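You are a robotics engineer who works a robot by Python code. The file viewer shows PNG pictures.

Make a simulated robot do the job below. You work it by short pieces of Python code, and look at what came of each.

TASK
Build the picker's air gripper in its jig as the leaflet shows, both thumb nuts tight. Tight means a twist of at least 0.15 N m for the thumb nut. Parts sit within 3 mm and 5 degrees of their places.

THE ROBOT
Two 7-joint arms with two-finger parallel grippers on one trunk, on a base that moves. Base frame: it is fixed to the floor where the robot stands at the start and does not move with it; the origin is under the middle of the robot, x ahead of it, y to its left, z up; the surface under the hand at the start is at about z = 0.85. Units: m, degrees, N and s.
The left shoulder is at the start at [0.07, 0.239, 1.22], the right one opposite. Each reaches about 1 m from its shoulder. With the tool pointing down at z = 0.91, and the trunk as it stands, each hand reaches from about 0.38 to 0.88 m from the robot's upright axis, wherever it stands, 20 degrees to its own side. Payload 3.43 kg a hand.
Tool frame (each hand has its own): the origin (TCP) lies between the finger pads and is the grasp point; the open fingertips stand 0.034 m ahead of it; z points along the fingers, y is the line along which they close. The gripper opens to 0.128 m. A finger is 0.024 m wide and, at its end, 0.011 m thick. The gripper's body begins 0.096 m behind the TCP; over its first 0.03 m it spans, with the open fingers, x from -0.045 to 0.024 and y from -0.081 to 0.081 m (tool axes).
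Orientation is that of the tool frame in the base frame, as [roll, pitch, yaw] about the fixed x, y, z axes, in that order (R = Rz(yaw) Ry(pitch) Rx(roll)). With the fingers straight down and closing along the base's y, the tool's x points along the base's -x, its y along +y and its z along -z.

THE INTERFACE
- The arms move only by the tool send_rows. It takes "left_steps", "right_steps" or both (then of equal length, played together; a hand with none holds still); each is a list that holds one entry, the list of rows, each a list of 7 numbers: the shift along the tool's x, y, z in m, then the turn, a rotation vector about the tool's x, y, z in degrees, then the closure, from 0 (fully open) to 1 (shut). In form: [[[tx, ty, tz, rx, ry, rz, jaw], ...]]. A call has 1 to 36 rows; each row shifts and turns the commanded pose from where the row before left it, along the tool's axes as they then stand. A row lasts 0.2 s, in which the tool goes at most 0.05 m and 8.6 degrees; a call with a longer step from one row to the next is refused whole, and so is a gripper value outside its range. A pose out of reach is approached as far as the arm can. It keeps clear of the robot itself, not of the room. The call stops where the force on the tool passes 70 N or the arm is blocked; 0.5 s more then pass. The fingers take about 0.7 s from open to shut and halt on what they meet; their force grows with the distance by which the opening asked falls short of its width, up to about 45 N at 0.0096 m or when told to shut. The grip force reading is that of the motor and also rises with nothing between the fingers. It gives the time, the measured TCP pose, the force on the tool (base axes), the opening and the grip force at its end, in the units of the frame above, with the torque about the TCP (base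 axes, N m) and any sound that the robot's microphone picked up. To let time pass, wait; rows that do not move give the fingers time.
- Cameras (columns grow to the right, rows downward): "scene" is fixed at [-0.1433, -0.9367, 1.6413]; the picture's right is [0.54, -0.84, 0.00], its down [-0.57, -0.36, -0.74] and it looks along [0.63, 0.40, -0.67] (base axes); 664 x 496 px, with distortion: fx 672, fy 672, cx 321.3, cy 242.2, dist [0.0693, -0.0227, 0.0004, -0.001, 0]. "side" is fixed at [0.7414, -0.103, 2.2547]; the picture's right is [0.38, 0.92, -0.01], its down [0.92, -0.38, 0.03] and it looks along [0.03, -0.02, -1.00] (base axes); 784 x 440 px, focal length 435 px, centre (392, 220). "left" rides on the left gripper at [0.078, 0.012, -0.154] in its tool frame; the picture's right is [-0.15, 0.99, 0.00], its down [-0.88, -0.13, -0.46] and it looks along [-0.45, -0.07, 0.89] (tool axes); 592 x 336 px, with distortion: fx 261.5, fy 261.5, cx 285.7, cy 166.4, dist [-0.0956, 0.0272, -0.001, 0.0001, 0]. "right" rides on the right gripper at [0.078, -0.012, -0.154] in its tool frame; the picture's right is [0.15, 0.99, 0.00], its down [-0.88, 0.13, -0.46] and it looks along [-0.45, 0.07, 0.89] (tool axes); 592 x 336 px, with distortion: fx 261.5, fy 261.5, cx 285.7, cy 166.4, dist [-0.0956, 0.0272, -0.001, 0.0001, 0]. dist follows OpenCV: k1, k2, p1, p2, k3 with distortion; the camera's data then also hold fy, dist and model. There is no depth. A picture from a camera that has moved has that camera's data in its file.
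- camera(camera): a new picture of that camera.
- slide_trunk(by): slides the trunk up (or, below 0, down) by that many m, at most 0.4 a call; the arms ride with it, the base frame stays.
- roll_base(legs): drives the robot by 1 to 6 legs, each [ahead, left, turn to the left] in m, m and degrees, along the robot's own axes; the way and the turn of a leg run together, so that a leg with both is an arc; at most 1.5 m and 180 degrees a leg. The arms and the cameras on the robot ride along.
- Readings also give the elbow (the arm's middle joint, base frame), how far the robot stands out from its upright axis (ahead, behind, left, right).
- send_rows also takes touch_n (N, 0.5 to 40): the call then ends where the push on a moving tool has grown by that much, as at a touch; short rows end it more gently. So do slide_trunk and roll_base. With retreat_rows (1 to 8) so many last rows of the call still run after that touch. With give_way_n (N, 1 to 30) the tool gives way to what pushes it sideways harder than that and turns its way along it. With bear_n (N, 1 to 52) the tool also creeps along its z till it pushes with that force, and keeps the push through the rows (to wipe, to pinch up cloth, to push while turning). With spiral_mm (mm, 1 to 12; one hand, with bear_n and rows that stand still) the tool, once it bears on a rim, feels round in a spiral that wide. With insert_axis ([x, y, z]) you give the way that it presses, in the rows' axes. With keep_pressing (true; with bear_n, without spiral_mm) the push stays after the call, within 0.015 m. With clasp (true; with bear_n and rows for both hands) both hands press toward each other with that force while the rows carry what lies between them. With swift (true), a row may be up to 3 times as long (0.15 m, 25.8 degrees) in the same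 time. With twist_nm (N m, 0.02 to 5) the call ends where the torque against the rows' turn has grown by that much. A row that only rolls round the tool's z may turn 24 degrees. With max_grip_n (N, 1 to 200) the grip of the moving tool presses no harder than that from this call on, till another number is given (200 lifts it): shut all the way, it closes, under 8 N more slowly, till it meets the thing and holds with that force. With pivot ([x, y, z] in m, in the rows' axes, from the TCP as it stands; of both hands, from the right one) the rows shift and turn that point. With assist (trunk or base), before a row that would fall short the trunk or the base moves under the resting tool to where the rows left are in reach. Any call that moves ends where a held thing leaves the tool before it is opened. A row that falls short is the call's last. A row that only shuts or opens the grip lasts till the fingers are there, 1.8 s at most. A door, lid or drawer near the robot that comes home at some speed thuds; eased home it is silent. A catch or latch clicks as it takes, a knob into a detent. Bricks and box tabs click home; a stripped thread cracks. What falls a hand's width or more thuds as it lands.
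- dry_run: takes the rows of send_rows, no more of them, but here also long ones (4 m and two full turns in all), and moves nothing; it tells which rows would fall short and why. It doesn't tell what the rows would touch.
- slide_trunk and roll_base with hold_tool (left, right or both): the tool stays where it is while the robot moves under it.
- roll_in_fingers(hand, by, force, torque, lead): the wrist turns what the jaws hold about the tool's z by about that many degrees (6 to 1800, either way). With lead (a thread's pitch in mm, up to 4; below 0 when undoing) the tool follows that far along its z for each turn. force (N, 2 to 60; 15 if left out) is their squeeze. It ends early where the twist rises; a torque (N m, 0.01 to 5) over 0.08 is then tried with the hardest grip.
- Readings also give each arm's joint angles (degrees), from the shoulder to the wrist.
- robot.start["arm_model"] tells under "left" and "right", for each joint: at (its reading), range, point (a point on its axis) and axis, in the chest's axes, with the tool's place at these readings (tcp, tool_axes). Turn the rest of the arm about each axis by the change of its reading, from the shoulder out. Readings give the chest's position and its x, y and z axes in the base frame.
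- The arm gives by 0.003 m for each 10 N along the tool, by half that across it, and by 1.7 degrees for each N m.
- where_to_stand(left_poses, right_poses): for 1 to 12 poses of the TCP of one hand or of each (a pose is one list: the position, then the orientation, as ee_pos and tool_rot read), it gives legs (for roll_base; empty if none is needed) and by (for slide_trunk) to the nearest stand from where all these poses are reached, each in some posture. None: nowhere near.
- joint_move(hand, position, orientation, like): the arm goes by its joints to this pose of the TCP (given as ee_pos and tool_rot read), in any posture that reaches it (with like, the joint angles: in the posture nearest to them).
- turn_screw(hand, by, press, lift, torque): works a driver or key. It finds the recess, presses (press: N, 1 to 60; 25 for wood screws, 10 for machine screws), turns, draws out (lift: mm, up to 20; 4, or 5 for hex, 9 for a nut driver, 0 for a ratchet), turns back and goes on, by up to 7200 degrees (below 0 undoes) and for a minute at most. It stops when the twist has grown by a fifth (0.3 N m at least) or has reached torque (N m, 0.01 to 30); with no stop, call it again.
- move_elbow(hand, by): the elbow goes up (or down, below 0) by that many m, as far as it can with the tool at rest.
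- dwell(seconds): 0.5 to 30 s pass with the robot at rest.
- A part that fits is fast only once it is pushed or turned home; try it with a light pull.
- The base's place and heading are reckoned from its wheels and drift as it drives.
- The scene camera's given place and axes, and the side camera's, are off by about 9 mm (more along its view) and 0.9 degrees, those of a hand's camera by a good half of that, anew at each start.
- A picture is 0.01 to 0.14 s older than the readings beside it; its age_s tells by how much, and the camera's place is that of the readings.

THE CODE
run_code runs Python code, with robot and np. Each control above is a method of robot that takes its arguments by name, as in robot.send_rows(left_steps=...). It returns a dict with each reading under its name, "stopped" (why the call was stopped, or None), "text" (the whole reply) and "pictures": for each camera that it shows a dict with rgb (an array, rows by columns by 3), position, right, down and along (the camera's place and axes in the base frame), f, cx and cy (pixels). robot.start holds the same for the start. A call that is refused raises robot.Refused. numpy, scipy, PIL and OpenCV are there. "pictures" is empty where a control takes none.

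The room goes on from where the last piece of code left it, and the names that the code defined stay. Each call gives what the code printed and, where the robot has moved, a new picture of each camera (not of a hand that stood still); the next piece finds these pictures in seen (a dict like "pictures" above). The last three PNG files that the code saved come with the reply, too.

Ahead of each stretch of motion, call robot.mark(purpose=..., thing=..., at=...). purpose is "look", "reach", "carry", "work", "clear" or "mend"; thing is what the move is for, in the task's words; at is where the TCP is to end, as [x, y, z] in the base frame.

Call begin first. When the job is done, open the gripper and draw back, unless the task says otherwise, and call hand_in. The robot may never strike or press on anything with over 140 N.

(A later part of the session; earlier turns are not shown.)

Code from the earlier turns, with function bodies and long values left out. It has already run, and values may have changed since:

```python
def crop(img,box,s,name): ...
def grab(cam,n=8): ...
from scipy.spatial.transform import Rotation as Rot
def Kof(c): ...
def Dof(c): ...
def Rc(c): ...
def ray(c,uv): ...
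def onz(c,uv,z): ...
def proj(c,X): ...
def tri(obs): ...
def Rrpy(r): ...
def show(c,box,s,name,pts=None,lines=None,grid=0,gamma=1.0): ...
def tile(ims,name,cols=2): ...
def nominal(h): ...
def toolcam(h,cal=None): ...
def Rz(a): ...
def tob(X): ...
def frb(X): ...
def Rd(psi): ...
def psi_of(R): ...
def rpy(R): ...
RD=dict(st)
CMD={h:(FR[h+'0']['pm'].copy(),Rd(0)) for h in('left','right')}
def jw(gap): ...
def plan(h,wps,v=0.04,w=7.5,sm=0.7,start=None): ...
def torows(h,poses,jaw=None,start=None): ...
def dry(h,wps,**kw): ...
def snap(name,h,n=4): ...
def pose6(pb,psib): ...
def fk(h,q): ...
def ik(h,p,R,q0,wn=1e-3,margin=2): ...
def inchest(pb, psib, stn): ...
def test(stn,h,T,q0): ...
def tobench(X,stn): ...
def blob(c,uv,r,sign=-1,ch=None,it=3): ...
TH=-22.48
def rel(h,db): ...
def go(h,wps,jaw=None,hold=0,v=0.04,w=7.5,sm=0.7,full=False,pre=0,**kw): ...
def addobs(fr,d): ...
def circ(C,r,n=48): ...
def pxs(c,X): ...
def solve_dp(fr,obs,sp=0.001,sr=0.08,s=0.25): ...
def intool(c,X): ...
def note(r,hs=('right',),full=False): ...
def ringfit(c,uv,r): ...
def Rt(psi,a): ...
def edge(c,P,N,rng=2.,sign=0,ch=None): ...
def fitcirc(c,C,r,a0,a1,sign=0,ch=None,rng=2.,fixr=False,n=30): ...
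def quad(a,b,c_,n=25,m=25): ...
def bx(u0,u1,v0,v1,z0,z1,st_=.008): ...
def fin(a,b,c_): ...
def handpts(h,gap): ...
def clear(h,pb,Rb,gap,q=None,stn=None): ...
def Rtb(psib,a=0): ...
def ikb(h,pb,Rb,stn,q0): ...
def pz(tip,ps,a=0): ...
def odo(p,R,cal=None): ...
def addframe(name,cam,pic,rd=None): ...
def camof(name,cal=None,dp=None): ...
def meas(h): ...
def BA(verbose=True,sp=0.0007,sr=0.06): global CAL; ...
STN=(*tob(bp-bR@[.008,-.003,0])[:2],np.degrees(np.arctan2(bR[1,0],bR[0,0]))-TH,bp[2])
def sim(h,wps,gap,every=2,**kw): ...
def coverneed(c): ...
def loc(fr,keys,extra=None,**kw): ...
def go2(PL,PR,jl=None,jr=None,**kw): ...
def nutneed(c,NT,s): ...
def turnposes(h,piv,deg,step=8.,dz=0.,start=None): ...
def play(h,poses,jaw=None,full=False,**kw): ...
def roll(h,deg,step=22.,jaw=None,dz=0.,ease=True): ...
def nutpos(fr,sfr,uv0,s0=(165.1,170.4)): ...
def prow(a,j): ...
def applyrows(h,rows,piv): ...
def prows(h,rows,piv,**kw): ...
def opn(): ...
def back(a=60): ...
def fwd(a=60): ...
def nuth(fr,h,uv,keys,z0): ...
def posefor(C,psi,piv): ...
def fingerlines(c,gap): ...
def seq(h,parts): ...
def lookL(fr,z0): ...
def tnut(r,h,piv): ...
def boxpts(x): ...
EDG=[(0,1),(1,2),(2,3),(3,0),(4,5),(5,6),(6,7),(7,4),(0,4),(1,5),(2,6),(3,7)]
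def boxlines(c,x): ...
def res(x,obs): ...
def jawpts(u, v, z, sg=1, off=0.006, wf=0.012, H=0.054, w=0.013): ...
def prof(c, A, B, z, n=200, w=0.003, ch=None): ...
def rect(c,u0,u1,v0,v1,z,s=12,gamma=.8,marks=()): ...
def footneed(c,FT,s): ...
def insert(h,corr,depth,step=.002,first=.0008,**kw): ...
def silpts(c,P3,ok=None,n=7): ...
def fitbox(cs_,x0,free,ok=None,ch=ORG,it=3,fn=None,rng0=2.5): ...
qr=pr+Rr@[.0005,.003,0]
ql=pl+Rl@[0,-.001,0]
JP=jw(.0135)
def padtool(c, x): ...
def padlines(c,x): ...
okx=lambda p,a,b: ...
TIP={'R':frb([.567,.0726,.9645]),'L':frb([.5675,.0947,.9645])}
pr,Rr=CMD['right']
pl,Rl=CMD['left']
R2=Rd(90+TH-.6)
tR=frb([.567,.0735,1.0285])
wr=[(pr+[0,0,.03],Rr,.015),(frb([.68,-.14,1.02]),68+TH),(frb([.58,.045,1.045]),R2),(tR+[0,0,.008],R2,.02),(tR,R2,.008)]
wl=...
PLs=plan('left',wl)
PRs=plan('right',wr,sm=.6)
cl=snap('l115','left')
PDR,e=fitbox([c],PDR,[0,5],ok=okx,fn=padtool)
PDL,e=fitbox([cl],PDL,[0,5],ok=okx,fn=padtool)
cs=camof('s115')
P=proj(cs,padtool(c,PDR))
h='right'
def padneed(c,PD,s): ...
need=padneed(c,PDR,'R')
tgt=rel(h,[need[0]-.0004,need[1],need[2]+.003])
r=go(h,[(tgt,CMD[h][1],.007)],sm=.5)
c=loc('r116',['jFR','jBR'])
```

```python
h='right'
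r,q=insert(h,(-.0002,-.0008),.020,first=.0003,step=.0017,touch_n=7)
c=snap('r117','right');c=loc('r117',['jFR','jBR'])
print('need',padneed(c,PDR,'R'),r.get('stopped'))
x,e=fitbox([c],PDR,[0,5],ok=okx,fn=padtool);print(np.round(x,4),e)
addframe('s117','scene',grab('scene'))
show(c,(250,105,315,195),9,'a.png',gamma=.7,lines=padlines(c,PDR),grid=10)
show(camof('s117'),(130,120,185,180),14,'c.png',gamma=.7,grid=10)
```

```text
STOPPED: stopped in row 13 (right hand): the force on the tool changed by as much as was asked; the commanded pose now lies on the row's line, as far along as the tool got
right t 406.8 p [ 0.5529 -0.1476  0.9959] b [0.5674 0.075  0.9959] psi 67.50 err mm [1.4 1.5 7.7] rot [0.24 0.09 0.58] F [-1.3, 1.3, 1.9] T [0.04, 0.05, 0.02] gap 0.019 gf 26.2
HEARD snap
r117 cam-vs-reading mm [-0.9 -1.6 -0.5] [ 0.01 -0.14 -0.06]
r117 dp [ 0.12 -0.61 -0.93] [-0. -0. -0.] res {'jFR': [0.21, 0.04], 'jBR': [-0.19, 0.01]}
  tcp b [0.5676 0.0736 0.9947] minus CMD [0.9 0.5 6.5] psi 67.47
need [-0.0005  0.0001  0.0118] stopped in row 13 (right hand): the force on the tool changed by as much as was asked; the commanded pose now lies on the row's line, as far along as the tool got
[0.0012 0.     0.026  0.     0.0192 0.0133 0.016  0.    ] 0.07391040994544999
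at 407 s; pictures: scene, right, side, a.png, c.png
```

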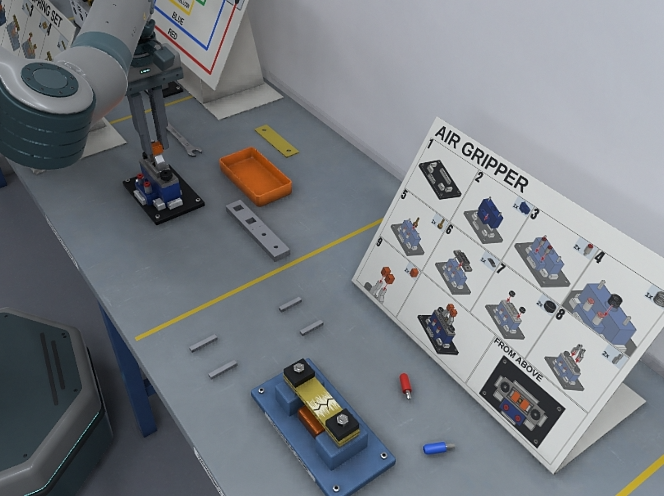

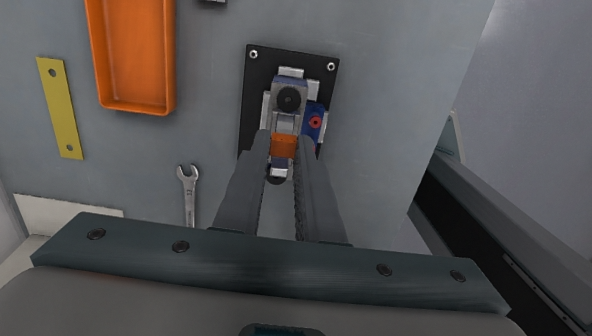

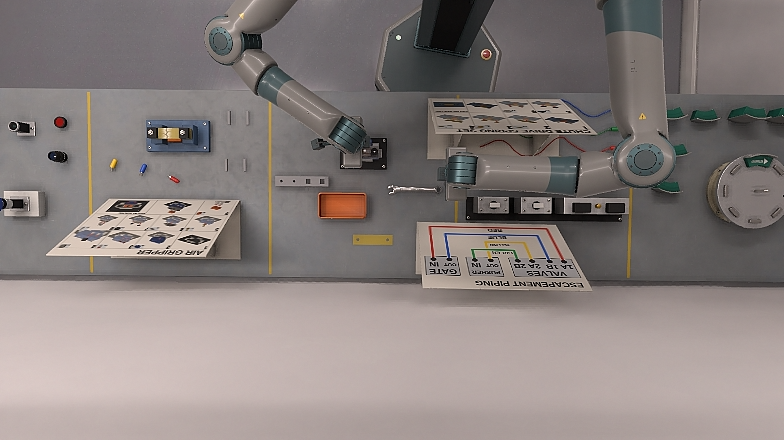

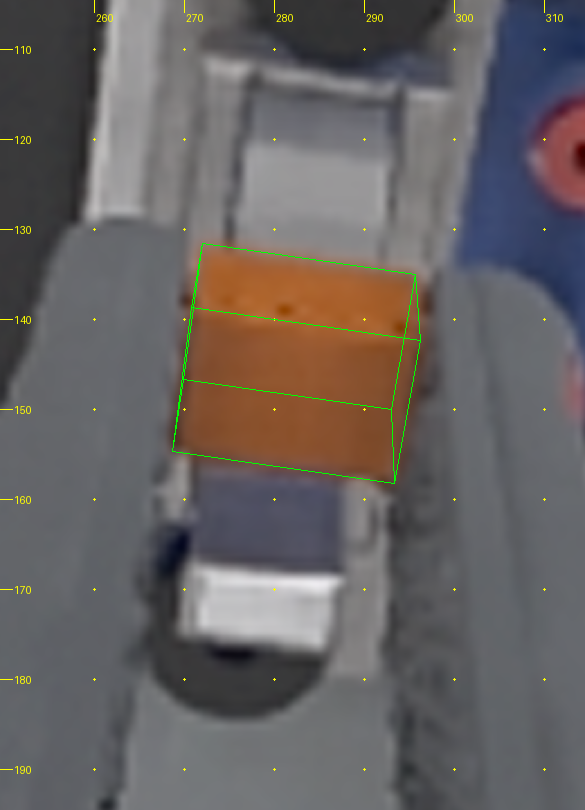

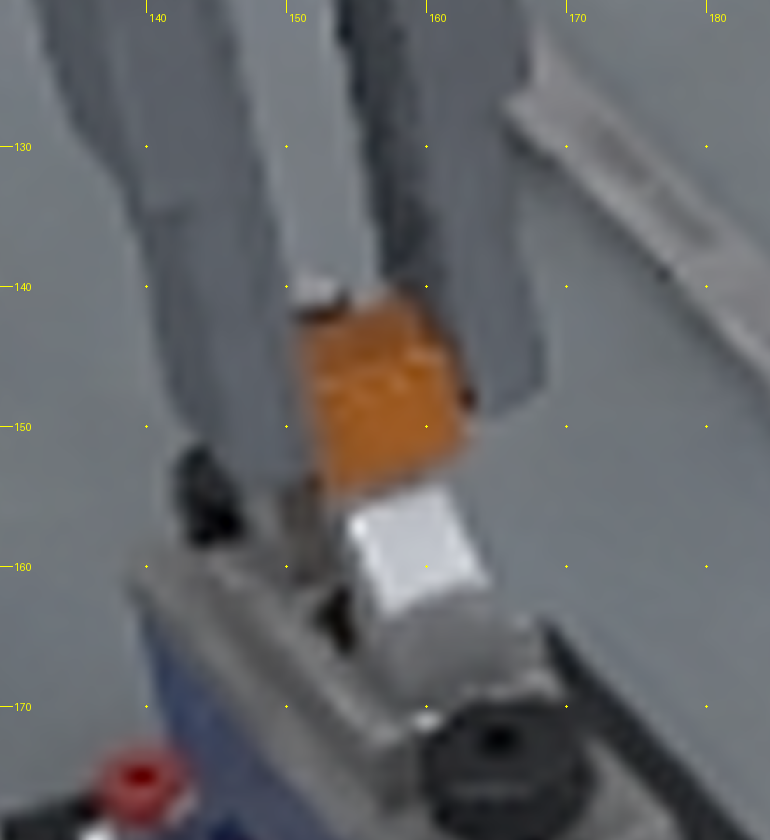

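```python
h='right'
CMD[h]=(np.r_[CMD[h][0][:2],.9940],CMD[h][1]);p,R=CMD[h]
rest=frb([.62,-.11,1.06])
robot.mark(purpose='clear',thing='pad',at=[float(x) for x in rest])
wr=[(p+frb([0,-.006,.022]),R,.011),(rest,100+TH)]
r=go(h,wr,jaw=[(0,jw(.034)),(5,0.0)],pre=1,sm=.5)
c=snap('r118','right');addframe('s118','scene',grab('scene'))
h='left'
tL=frb([.5675,.0955,1.0285]);RL=Rd(-90+TH+.1)
wl=[(frb([.625,.20,1.055]),RL),(frb([.572,.11,1.045]),RL),(tL+[0,0,.006],RL,.02),(tL,RL,.008)]
q=np.array(RD['left_joint angles'])
for p_,R_ in plan(h,wl,sm=.6):
    Rb=Rz(-TH)@R_;q,e=ikb('left',tob(p_),Rb,STN,q);print(np.round(tob(p_),3),clear('left',tob(p_),Rb,.02,q,STN)[:40])
show(c,(200,110,370,240),6,'a.png',gamma=.7,grid=10)
show(camof('s118'),(120,120,195,195),11,'c.png',gamma=.7,grid=10)
```

```text
right t 409.6 p [ 0.5323 -0.34    1.0607] b [ 0.6218 -0.1106  1.0607] psi 78.00 err mm [ 1.4 -1.3  0.7] rot [ 0.42 -0.32  0.47] F [-0.5, 0.3, 0.6] T [0.02, 0.01, -0.02] gap 0.1277 gf 0.1
r118 cam-vs-reading mm [-1.5  0.3 -1.9] [-0.06 -0.05  0.04]
[0.649 0.315 1.059] chute 61 | arm  q [  93.   18. -111.  10
[0.642 0.281 1.058] chute 55 | arm  q [  92.   14. -110.   9
[0.633 0.241 1.057] chute 53 | arm  q [  91.    9. -109.   9
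[0.622 0.202 1.055] chute 73 | arm  q [  90.    4. -109.   9
[0.605 0.166 1.051]  | arm  q [  90.   -1. -108.   87.   91.
[0.585 0.132 1.047] chute 88 | arm  q [  89.   -6. -108.   8
[0.572 0.106 1.04 ]  | arm  q [  88.  -10. -108.   80.   91.
[0.568 0.097 1.032]  | arm  q [  87.  -11. -108.   78.   91.
[0.568 0.096 1.028]  | arm  q [  86.  -11. -109.   78.   91.
at 410 s; pictures: scene, right, side, a.png, c.png
```

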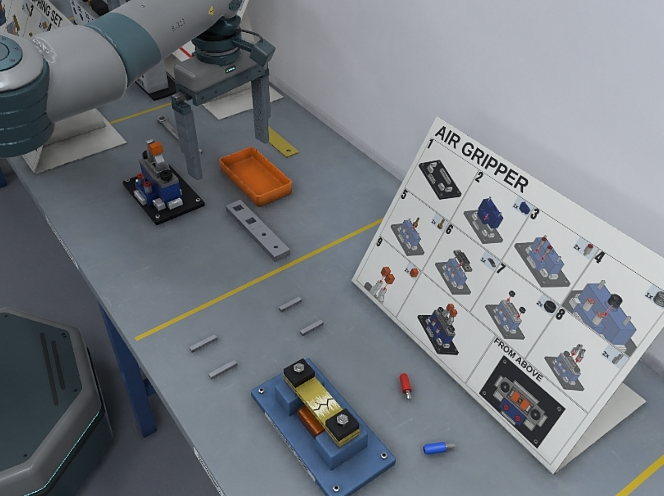

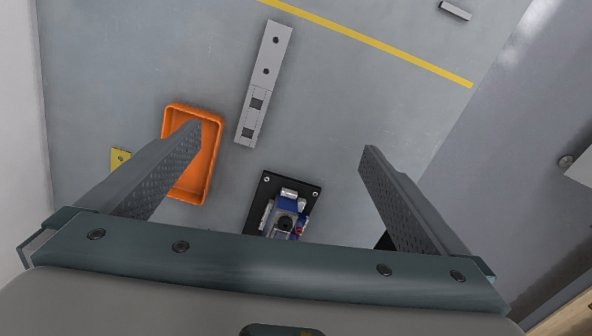

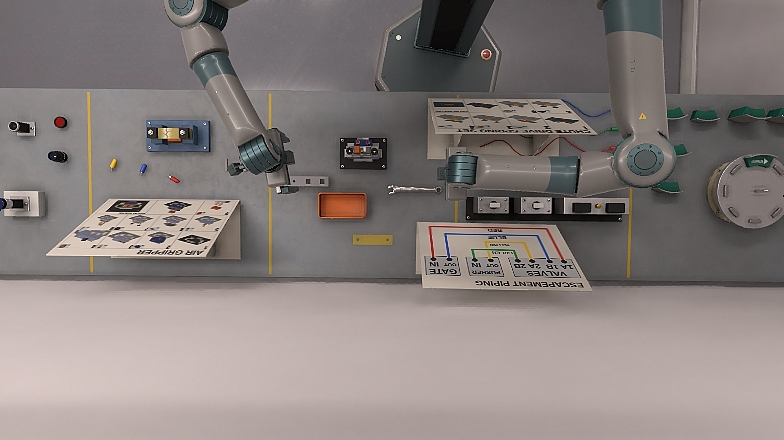

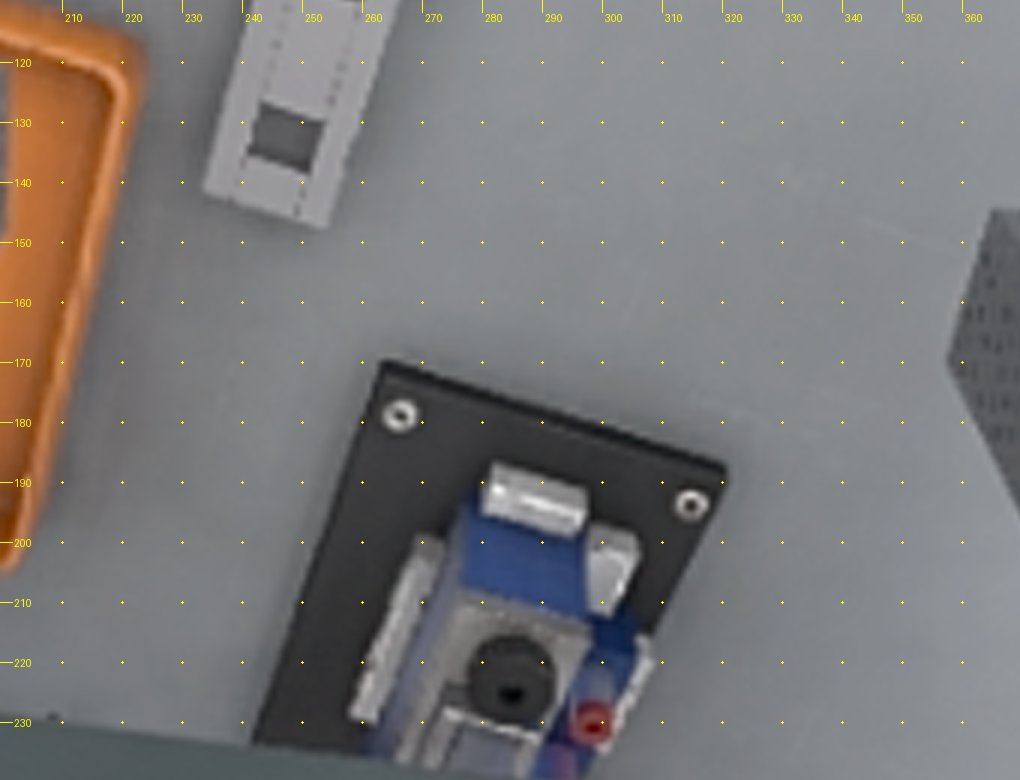

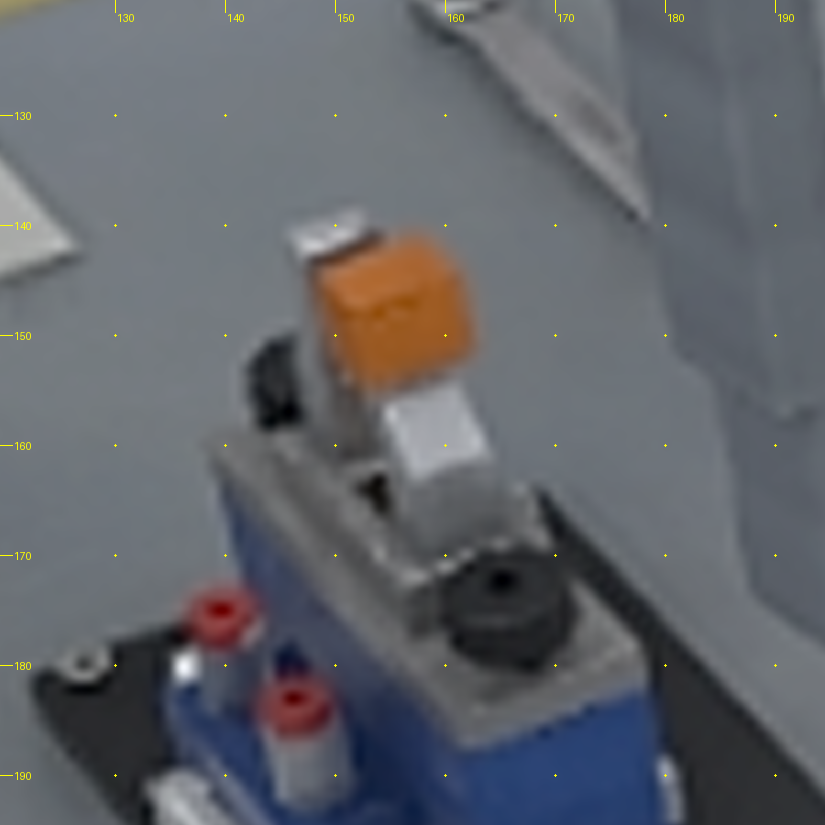

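```python
h='left'
robot.mark(purpose='carry',thing='pad',at=[float(x) for x in tL-[0,0,.034]])
r=go(h,wl,sm=.6)
c=snap('l119','left');addframe('s119','scene',grab('scene'))
c=loc('l119',['jFL','jBL'])
PDL,e=fitbox([c],PDL,[0,5],ok=okx,fn=padtool);print(np.round(PDL,4),e)
print('need',padneed(c,PDL,'L'))
show(c,(215,40,345,190),7,'a.png',gamma=.7,lines=padlines(c,PDL),grid=10)
tile([rect(c,.552,.582,.075,.135,.9645,s=18),rect(c,.548,.588,.09,.15,.9235,s=13)],'b.png',1)
cs=camof('s119');P=proj(cs,padtool(c,PDL))
show(cs,(125,105,180,165),14,'c.png',gamma=.7,grid=10,lines=[P[list(e)] for e in EDG])
```

```text
left t 411.7 p [ 0.5635 -0.1253  1.0327] b [0.5686 0.0997 1.0327] psi -112.50 err mm [2.6 3.4 4.2] rot [-0.3   0.09 -0.12] F [1.2, -0.6, -0.4] T [0.03, -0.01, -0.03] gap 0.0192 gf 27.5
l119 cam-vs-reading mm [-0.7  0.1  0.2] [ 0.1  -0.04  0.1 ]
l119 dp [-0.02 -0.67 -0.15] [-0.01 -0.   -0.01] res {'jFL': [-0.05, 0.05], 'jBL': [0.03, -0.08]}
  tcp b [0.5685 0.099  1.0326] minus CMD [1.  3.5 4.1] psi -112.46
[-0.0016  0.      0.026   0.      0.0192  0.0126  0.016   0.    ] 0.28684847556361975
need [-0.001  -0.0024 -0.0261]
at 412 s; pictures: scene, left, side, a.png, b.png, c.png
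```

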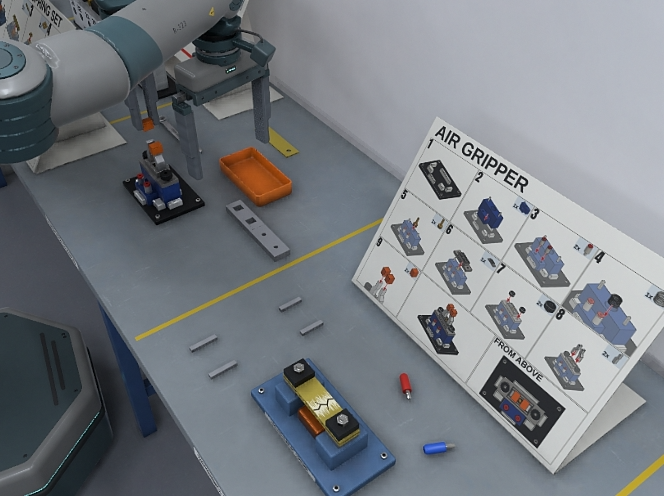

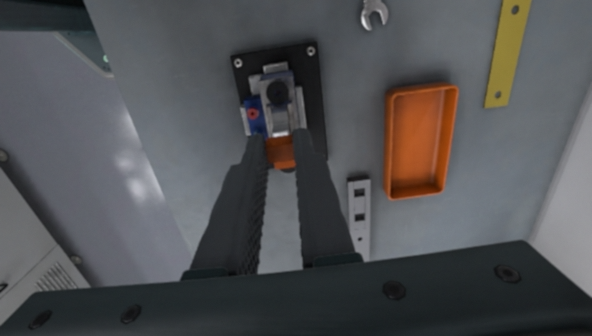

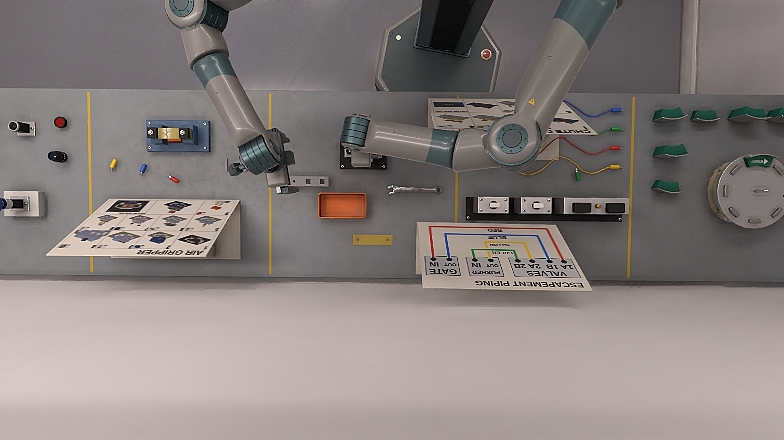

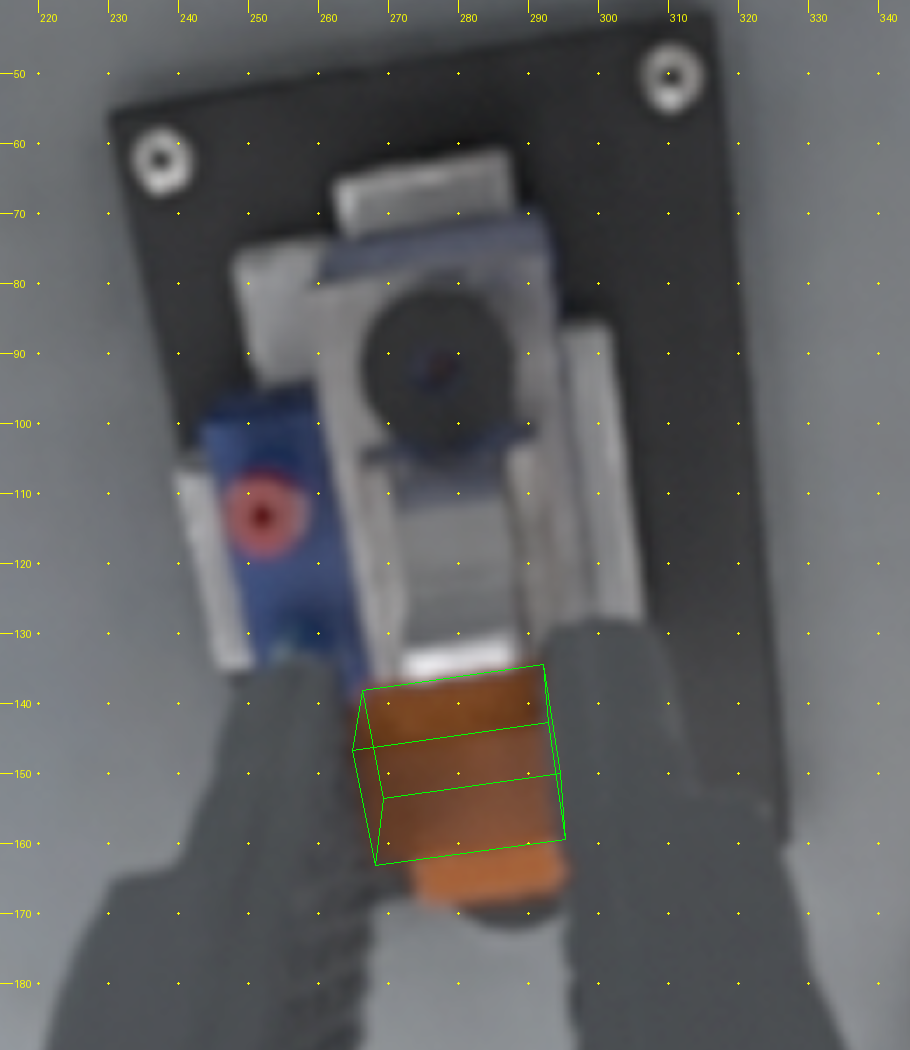

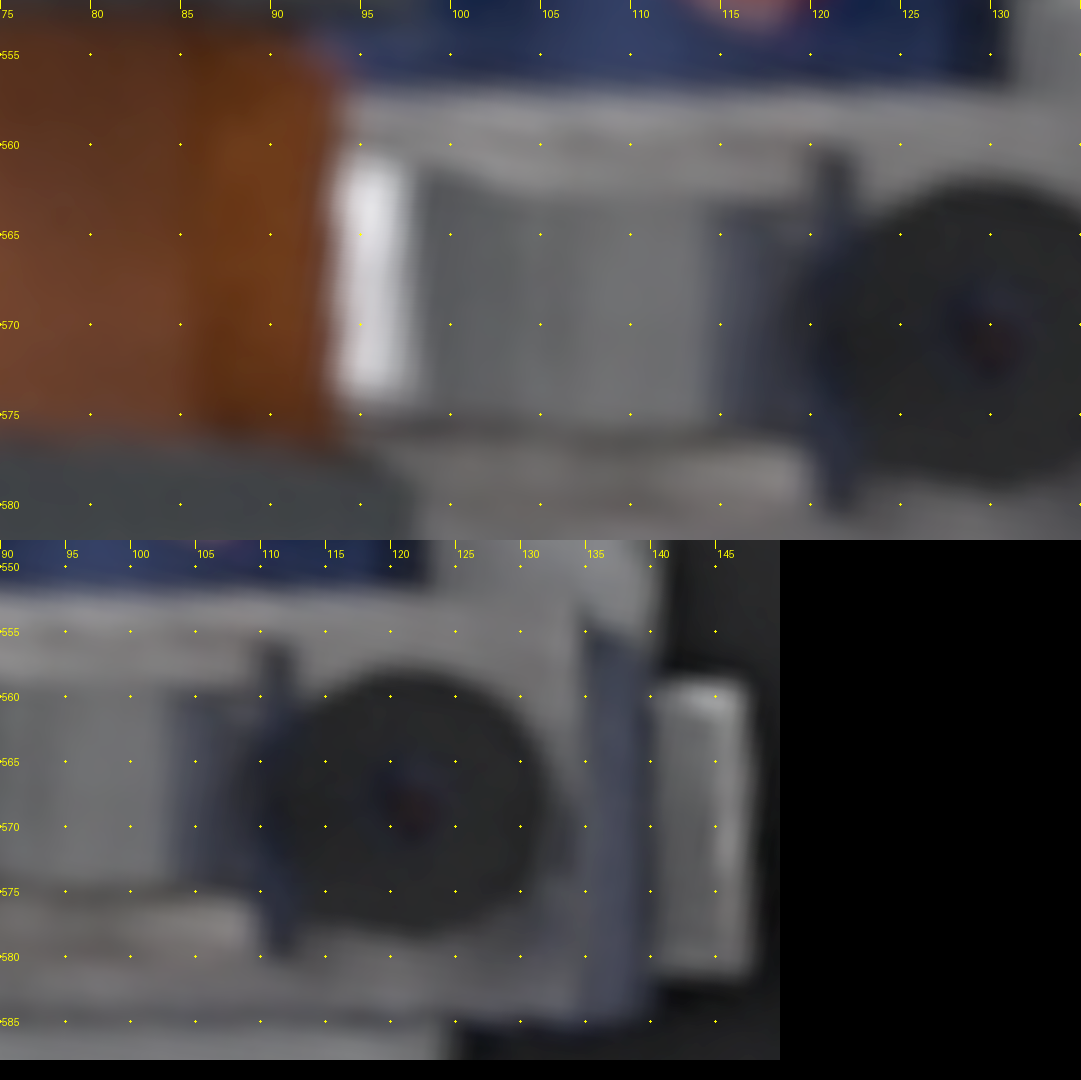

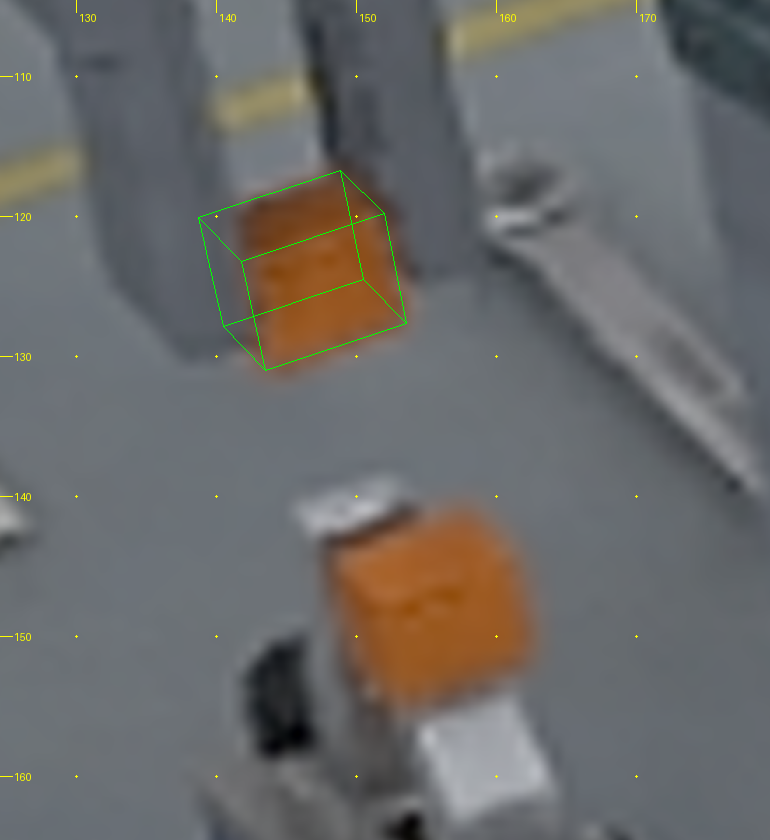

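```python
h='left'
TIP['L']=frb([.5675,.0944,.9645]);PDL[0]=-.0015
need=padneed(c,PDL,'L')
tgt=rel(h,[need[0]*.6,need[1]*.6,need[2]+.0065])
r=go(h,[(tgt,CMD[h][1],.007)],sm=.5)
c=snap('l120','left');c=loc('l120',['jFL','jBL'])
print('need',padneed(c,PDL,'L'),c['tR'][:,2])
rect(c,.552,.582,.075,.135,.9645,s=18).save('b.png')
```

```text
left t 412.8 p [ 0.5623 -0.1273  1.0119] b [0.5682 0.0974 1.0119] psi -112.50 err mm [2.6 2.8 3. ] rot [-0.3   0.09 -0.12] F [-0.3, -0.1, -1.2] T [0.0, 0.0, 0.02] gap 0.0192 gf 27.5
l120 cam-vs-reading mm [-2.5  0.2  1. ] [ 0.08 -0.04  0.05]
l120 dp [-0.13 -0.5  -0.04] [-0.01  0.   -0.  ] res {'jFL': [-0.02, 0.0], 'jBL': [0.01, -0.03]}
  tcp b [0.5671 0.0965 1.0123] minus CMD [0.2 2.7 3.4] psi -112.48
need [ 0.0004 -0.0004 -0.0058] [-0.0013 -0.0048 -1.    ]
at 413 s; pictures: scene, left, side, b.png
```

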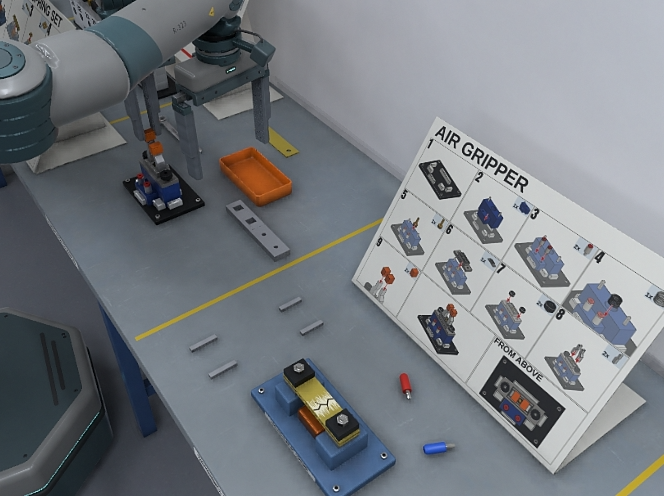

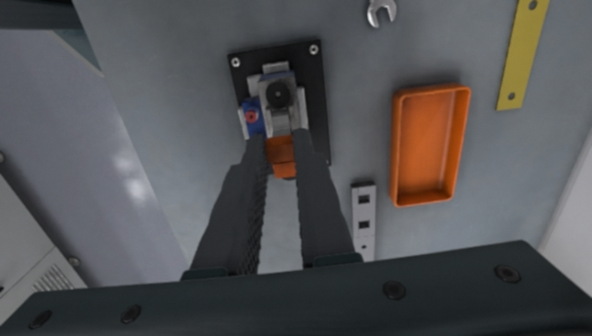

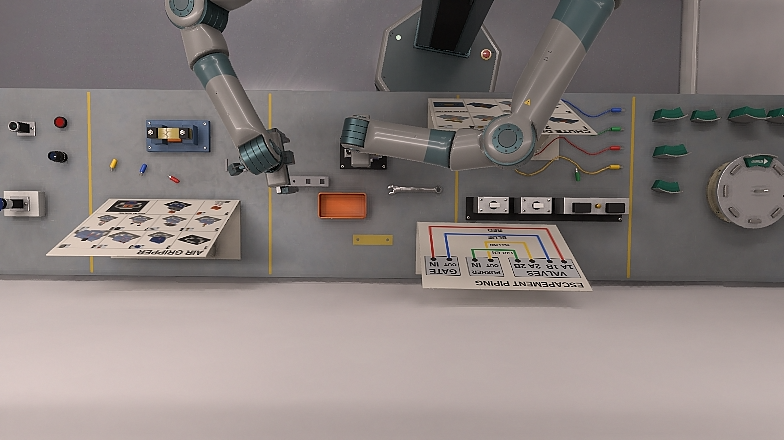

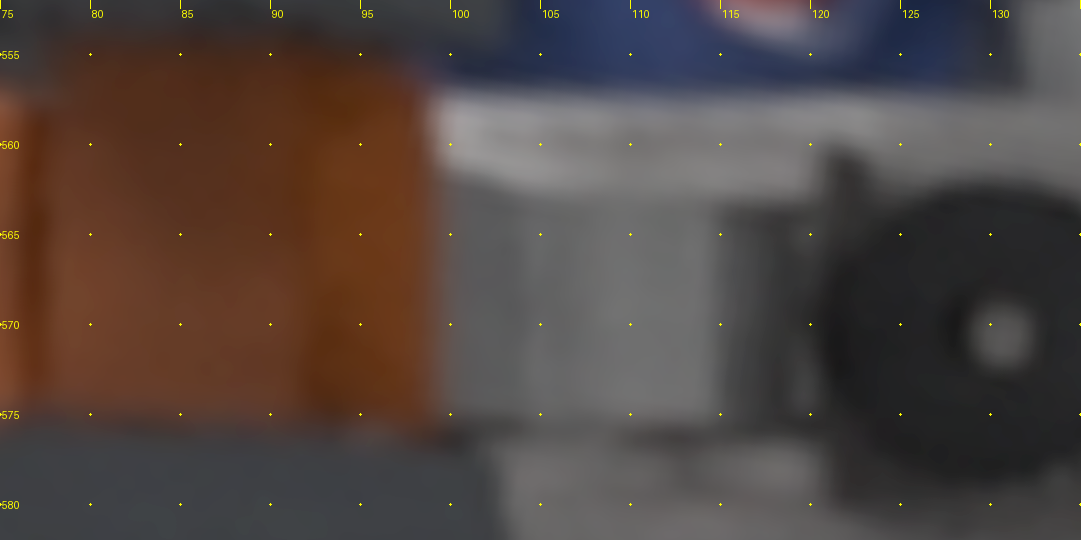

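```python
h='left'
r,q=insert(h,(.0004,-.0003),.024,first=.0015,step=.0017,touch_n=8)
c=snap('l121','left');c=loc('l121',['jFL','jBL'])
print('need',padneed(c,PDL,'L'),r.get('stopped'))
addframe('s121','scene',grab('scene'))
show(c,(245,105,320,195),9,'a.png',gamma=.7,lines=padlines(c,PDL),grid=10)
show(camof('s121'),(125,115,185,180),13,'c.png',gamma=.7,grid=10)
```

```text
STOPPED: stopped in row 14 (left hand): the force on the tool changed by as much as was asked; the commanded pose now lies on the row's line, as far along as the tool got
left t 416.1 p [ 0.5613 -0.1275  0.998 ] b [0.5674 0.0968 0.998 ] psi -112.50 err mm [ 1.3  3.1 13.1] rot [-0.04  0.2  -0.12] F [-1.6, 1.5, 1.2] T [0.04, 0.0, 0.0] gap 0.0192 gf 27.6
HEARD snap
l121 cam-vs-reading mm [ 0.   1.1 -1.3] [ 0.09 -0.09 -0.07]
l121 dp [ 0.34 -1.45 -0.29] [-0.02 -0.    0.  ] res {'jFL': [-0.1, -0.05], 'jBL': [0.04, 0.01]}
  tcp b [0.568  0.0961 0.997 ] minus CMD [ 0.8  2.7 12.1] psi -112.54
need [-0.0004 -0.0002  0.0095] stopped in row 14 (left hand): the force on the tool changed by as much as was asked; the commanded pose now lies on the row's line, as far along as the tool got
at 416 s; pictures: scene, left, side, a.png, c.png
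```

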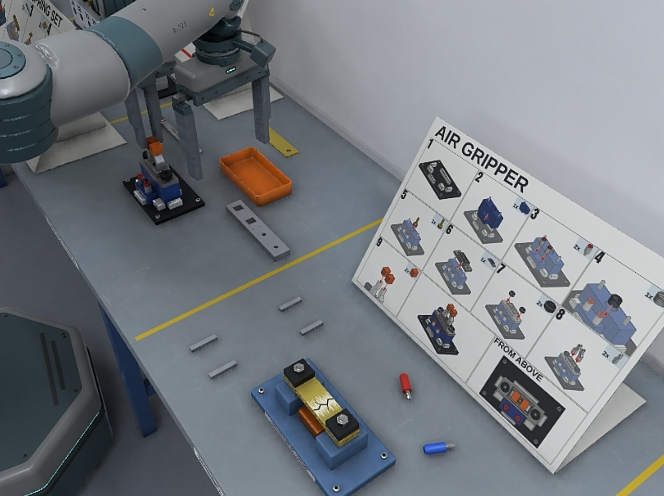

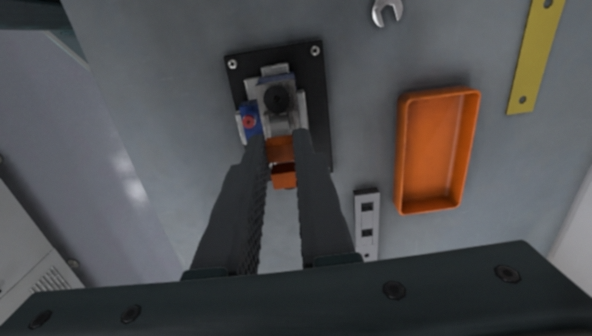

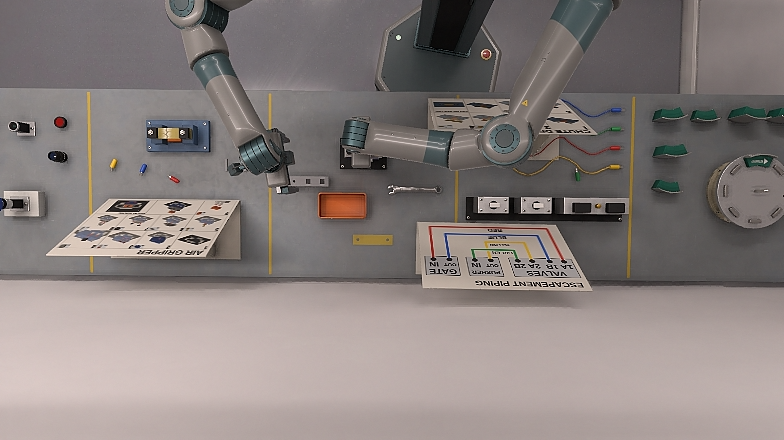

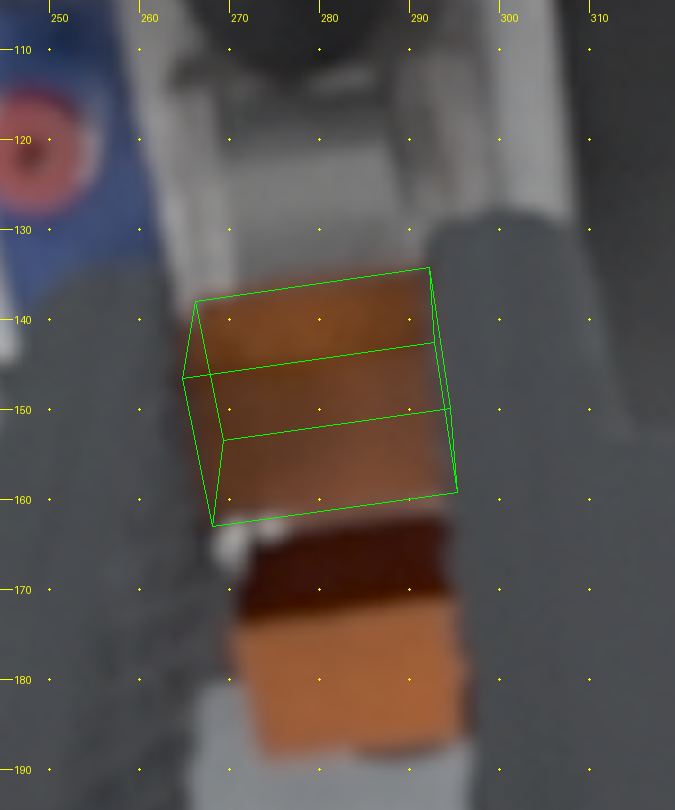

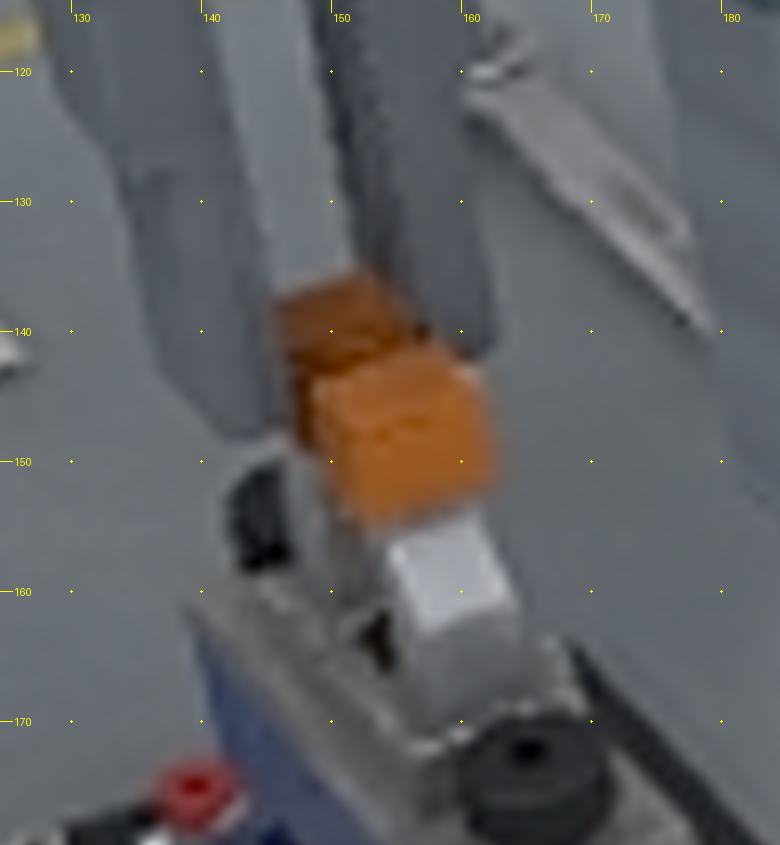

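```python
cs=camof('s121');c=camof('l121');c18=camof('s118')
x0=[.5673,.0726,.9687,0,.0192,.0132,.016]
okR=lambda p,a,b:True
xr,e=fitbox([c18],x0,[0,2],fn=lambda c_,x:boxpts(x));print('scene only, v fixed',np.round(xr,4),e)
# right pad: scene + left hand camera (far top edge and side edges only)
def okl(p,a,b): return p[1]>176 or p[0]<200
xr2,e=fitbox([c18,c],x0,[0,1,2],ok=okl);print('right pad',np.round(xr2,4),e)
ims=[]
for dz in(0,.0023):
    xl=xr2.copy();xl[1]+=.0221;xl[2]+=dz;xl[0]+=.0004
    ims.append(show(cs,(140,128,170,160),22,None,gamma=.7,lines=boxlines(cs,xl)[:4]+boxlines(cs,xr2)[:4]))
    ims.append(show(c,(255,130,305,195),11,None,gamma=.7,lines=boxlines(c,xl)[:4]+boxlines(c,xr2)[:4]))
tile(ims,'a.png',2)
```

```text
scene only, v fixed [0.5678 0.0726 0.9697 0.     0.0192 0.0132 0.016 ] 0.1008186804269842
right pad [0.5675 0.0721 0.97   0.     0.0192 0.0132 0.016 ] 0.40304364639326734
at 416 s; pictures: a.png
```

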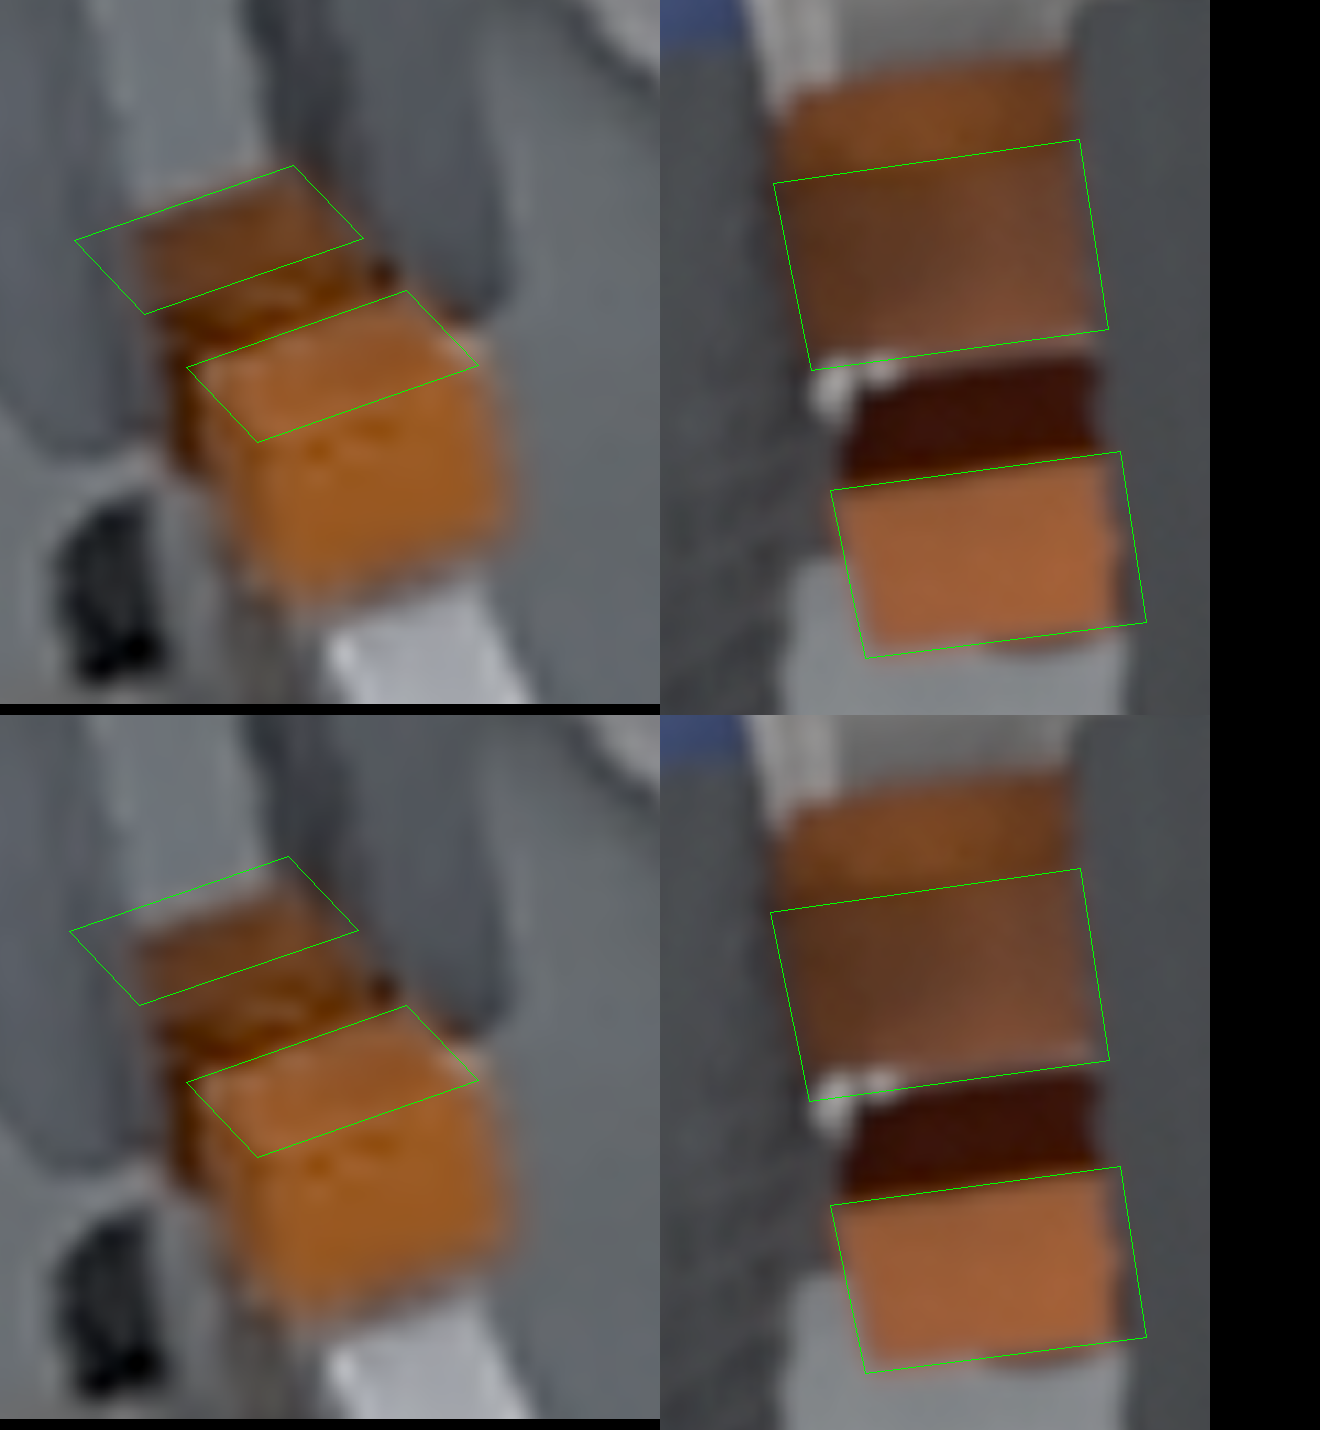

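```python
h='left'
CMD[h]=(np.r_[CMD[h][0][:2],.9955],CMD[h][1]);p,R=CMD[h]
rest=frb([.615,.185,1.10])
wl=[(p+frb([0,.005,.022]),R,.011),(rest,-100+TH)]
robot.mark(purpose='clear',thing='pad',at=[float(x) for x in rest])
r=go(h,wl,jaw=[(0,jw(.034)),(5,0.0)],pre=1,sm=.5)
c=snap('l122','left');addframe('s122','scene',grab('scene'));addframe('d122','side',grab('side'))
c=loc('l122',['jFL','jBL','jFR'])
show(c,(225,85,345,215),8,'a.png',gamma=.7,grid=10)
show(camof('s122'),(115,125,210,230),10,'b.png',gamma=.7,grid=10)
tile([show(camof('side0'),(0,60,784,320),1.5,None),show(camof('d122'),(0,60,784,320),1.5,None)],'c.png',1)
print(r['text'])
```

```text
left t 418.5 p [ 0.6413 -0.0598  1.1002] b [0.6154 0.1899 1.1002] psi -122.30 err mm [2.3 4.4 0.2] rot [-0.23  0.22  0.17] F [-1.4, -0.4, 0.7] T [0.04, 0.05, -0.02] gap 0.1279 gf 0.2
l122 cam-vs-reading mm [-0.7 -0.3 -0.3] [ 0.03  0.06 -0.09]
l122 dp [-0.11 -4.36  0.98] [-0.06  0.03  0.22] res {'jFL': [-0.15, -0.79], 'jBL': [0.98, 1.89], 'jFR': [-2.46, -0.32]}
  tcp b [0.6167 0.1856 1.101 ] minus CMD [1.7 0.6 1. ] psi -122.12
time: 418.5
left_ee_pos: [0.6434, -0.0582, 1.1]
left_tool_rot: [-179.9, 0.3, 58.9]
left_force: [-1.4, -0.4, 0.7]
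left_ft_torque: [0.04, 0.05, -0.02]
left_finger_gap: 0.1279
left_gripper_force: 0.2
left_joint angles: [94.2, 3.5, -104.5, 93.0, 93.4, -75.2, -0.9]
left_elbow: [0.7769, 0.2455, 1.421]
right_ee_pos: [0.5399, -0.3406, 1.0604]
right_tool_rot: [-179.7, 0.4, -100.9]
right_force: [0.2, 0.5, -0.4]
right_ft_torque: [-0.02, -0.03, -0.01]
right_finger_gap: 0.1277
right_gripper_force: 0.0
right_joint angles: [65.5, 55.7, -69.3, 97.3, 76.8, -91.4, -71.9]
right_elbow: [0.1991, -0.3481, 1.2983]
left joints allow a turn about the tool's z of: [170.0, -170.0]
trunk travel left (down, up): [-0.883, 0.057]
robot x, y, heading: [0.2311, 0.3098, -31.8]
stands out: [0.685, 0.299, 0.307, 0.66]
chest position: [0.2319, 0.3035, 1.3964]
chest axes: [[0.8515, -0.5244, -0.0044], [0.5244, 0.8515, 0.0019], [0.0028, -0.0039, 1.0]]
at 418 s; pictures: scene, left, side, a.png, b.png, c.png
```

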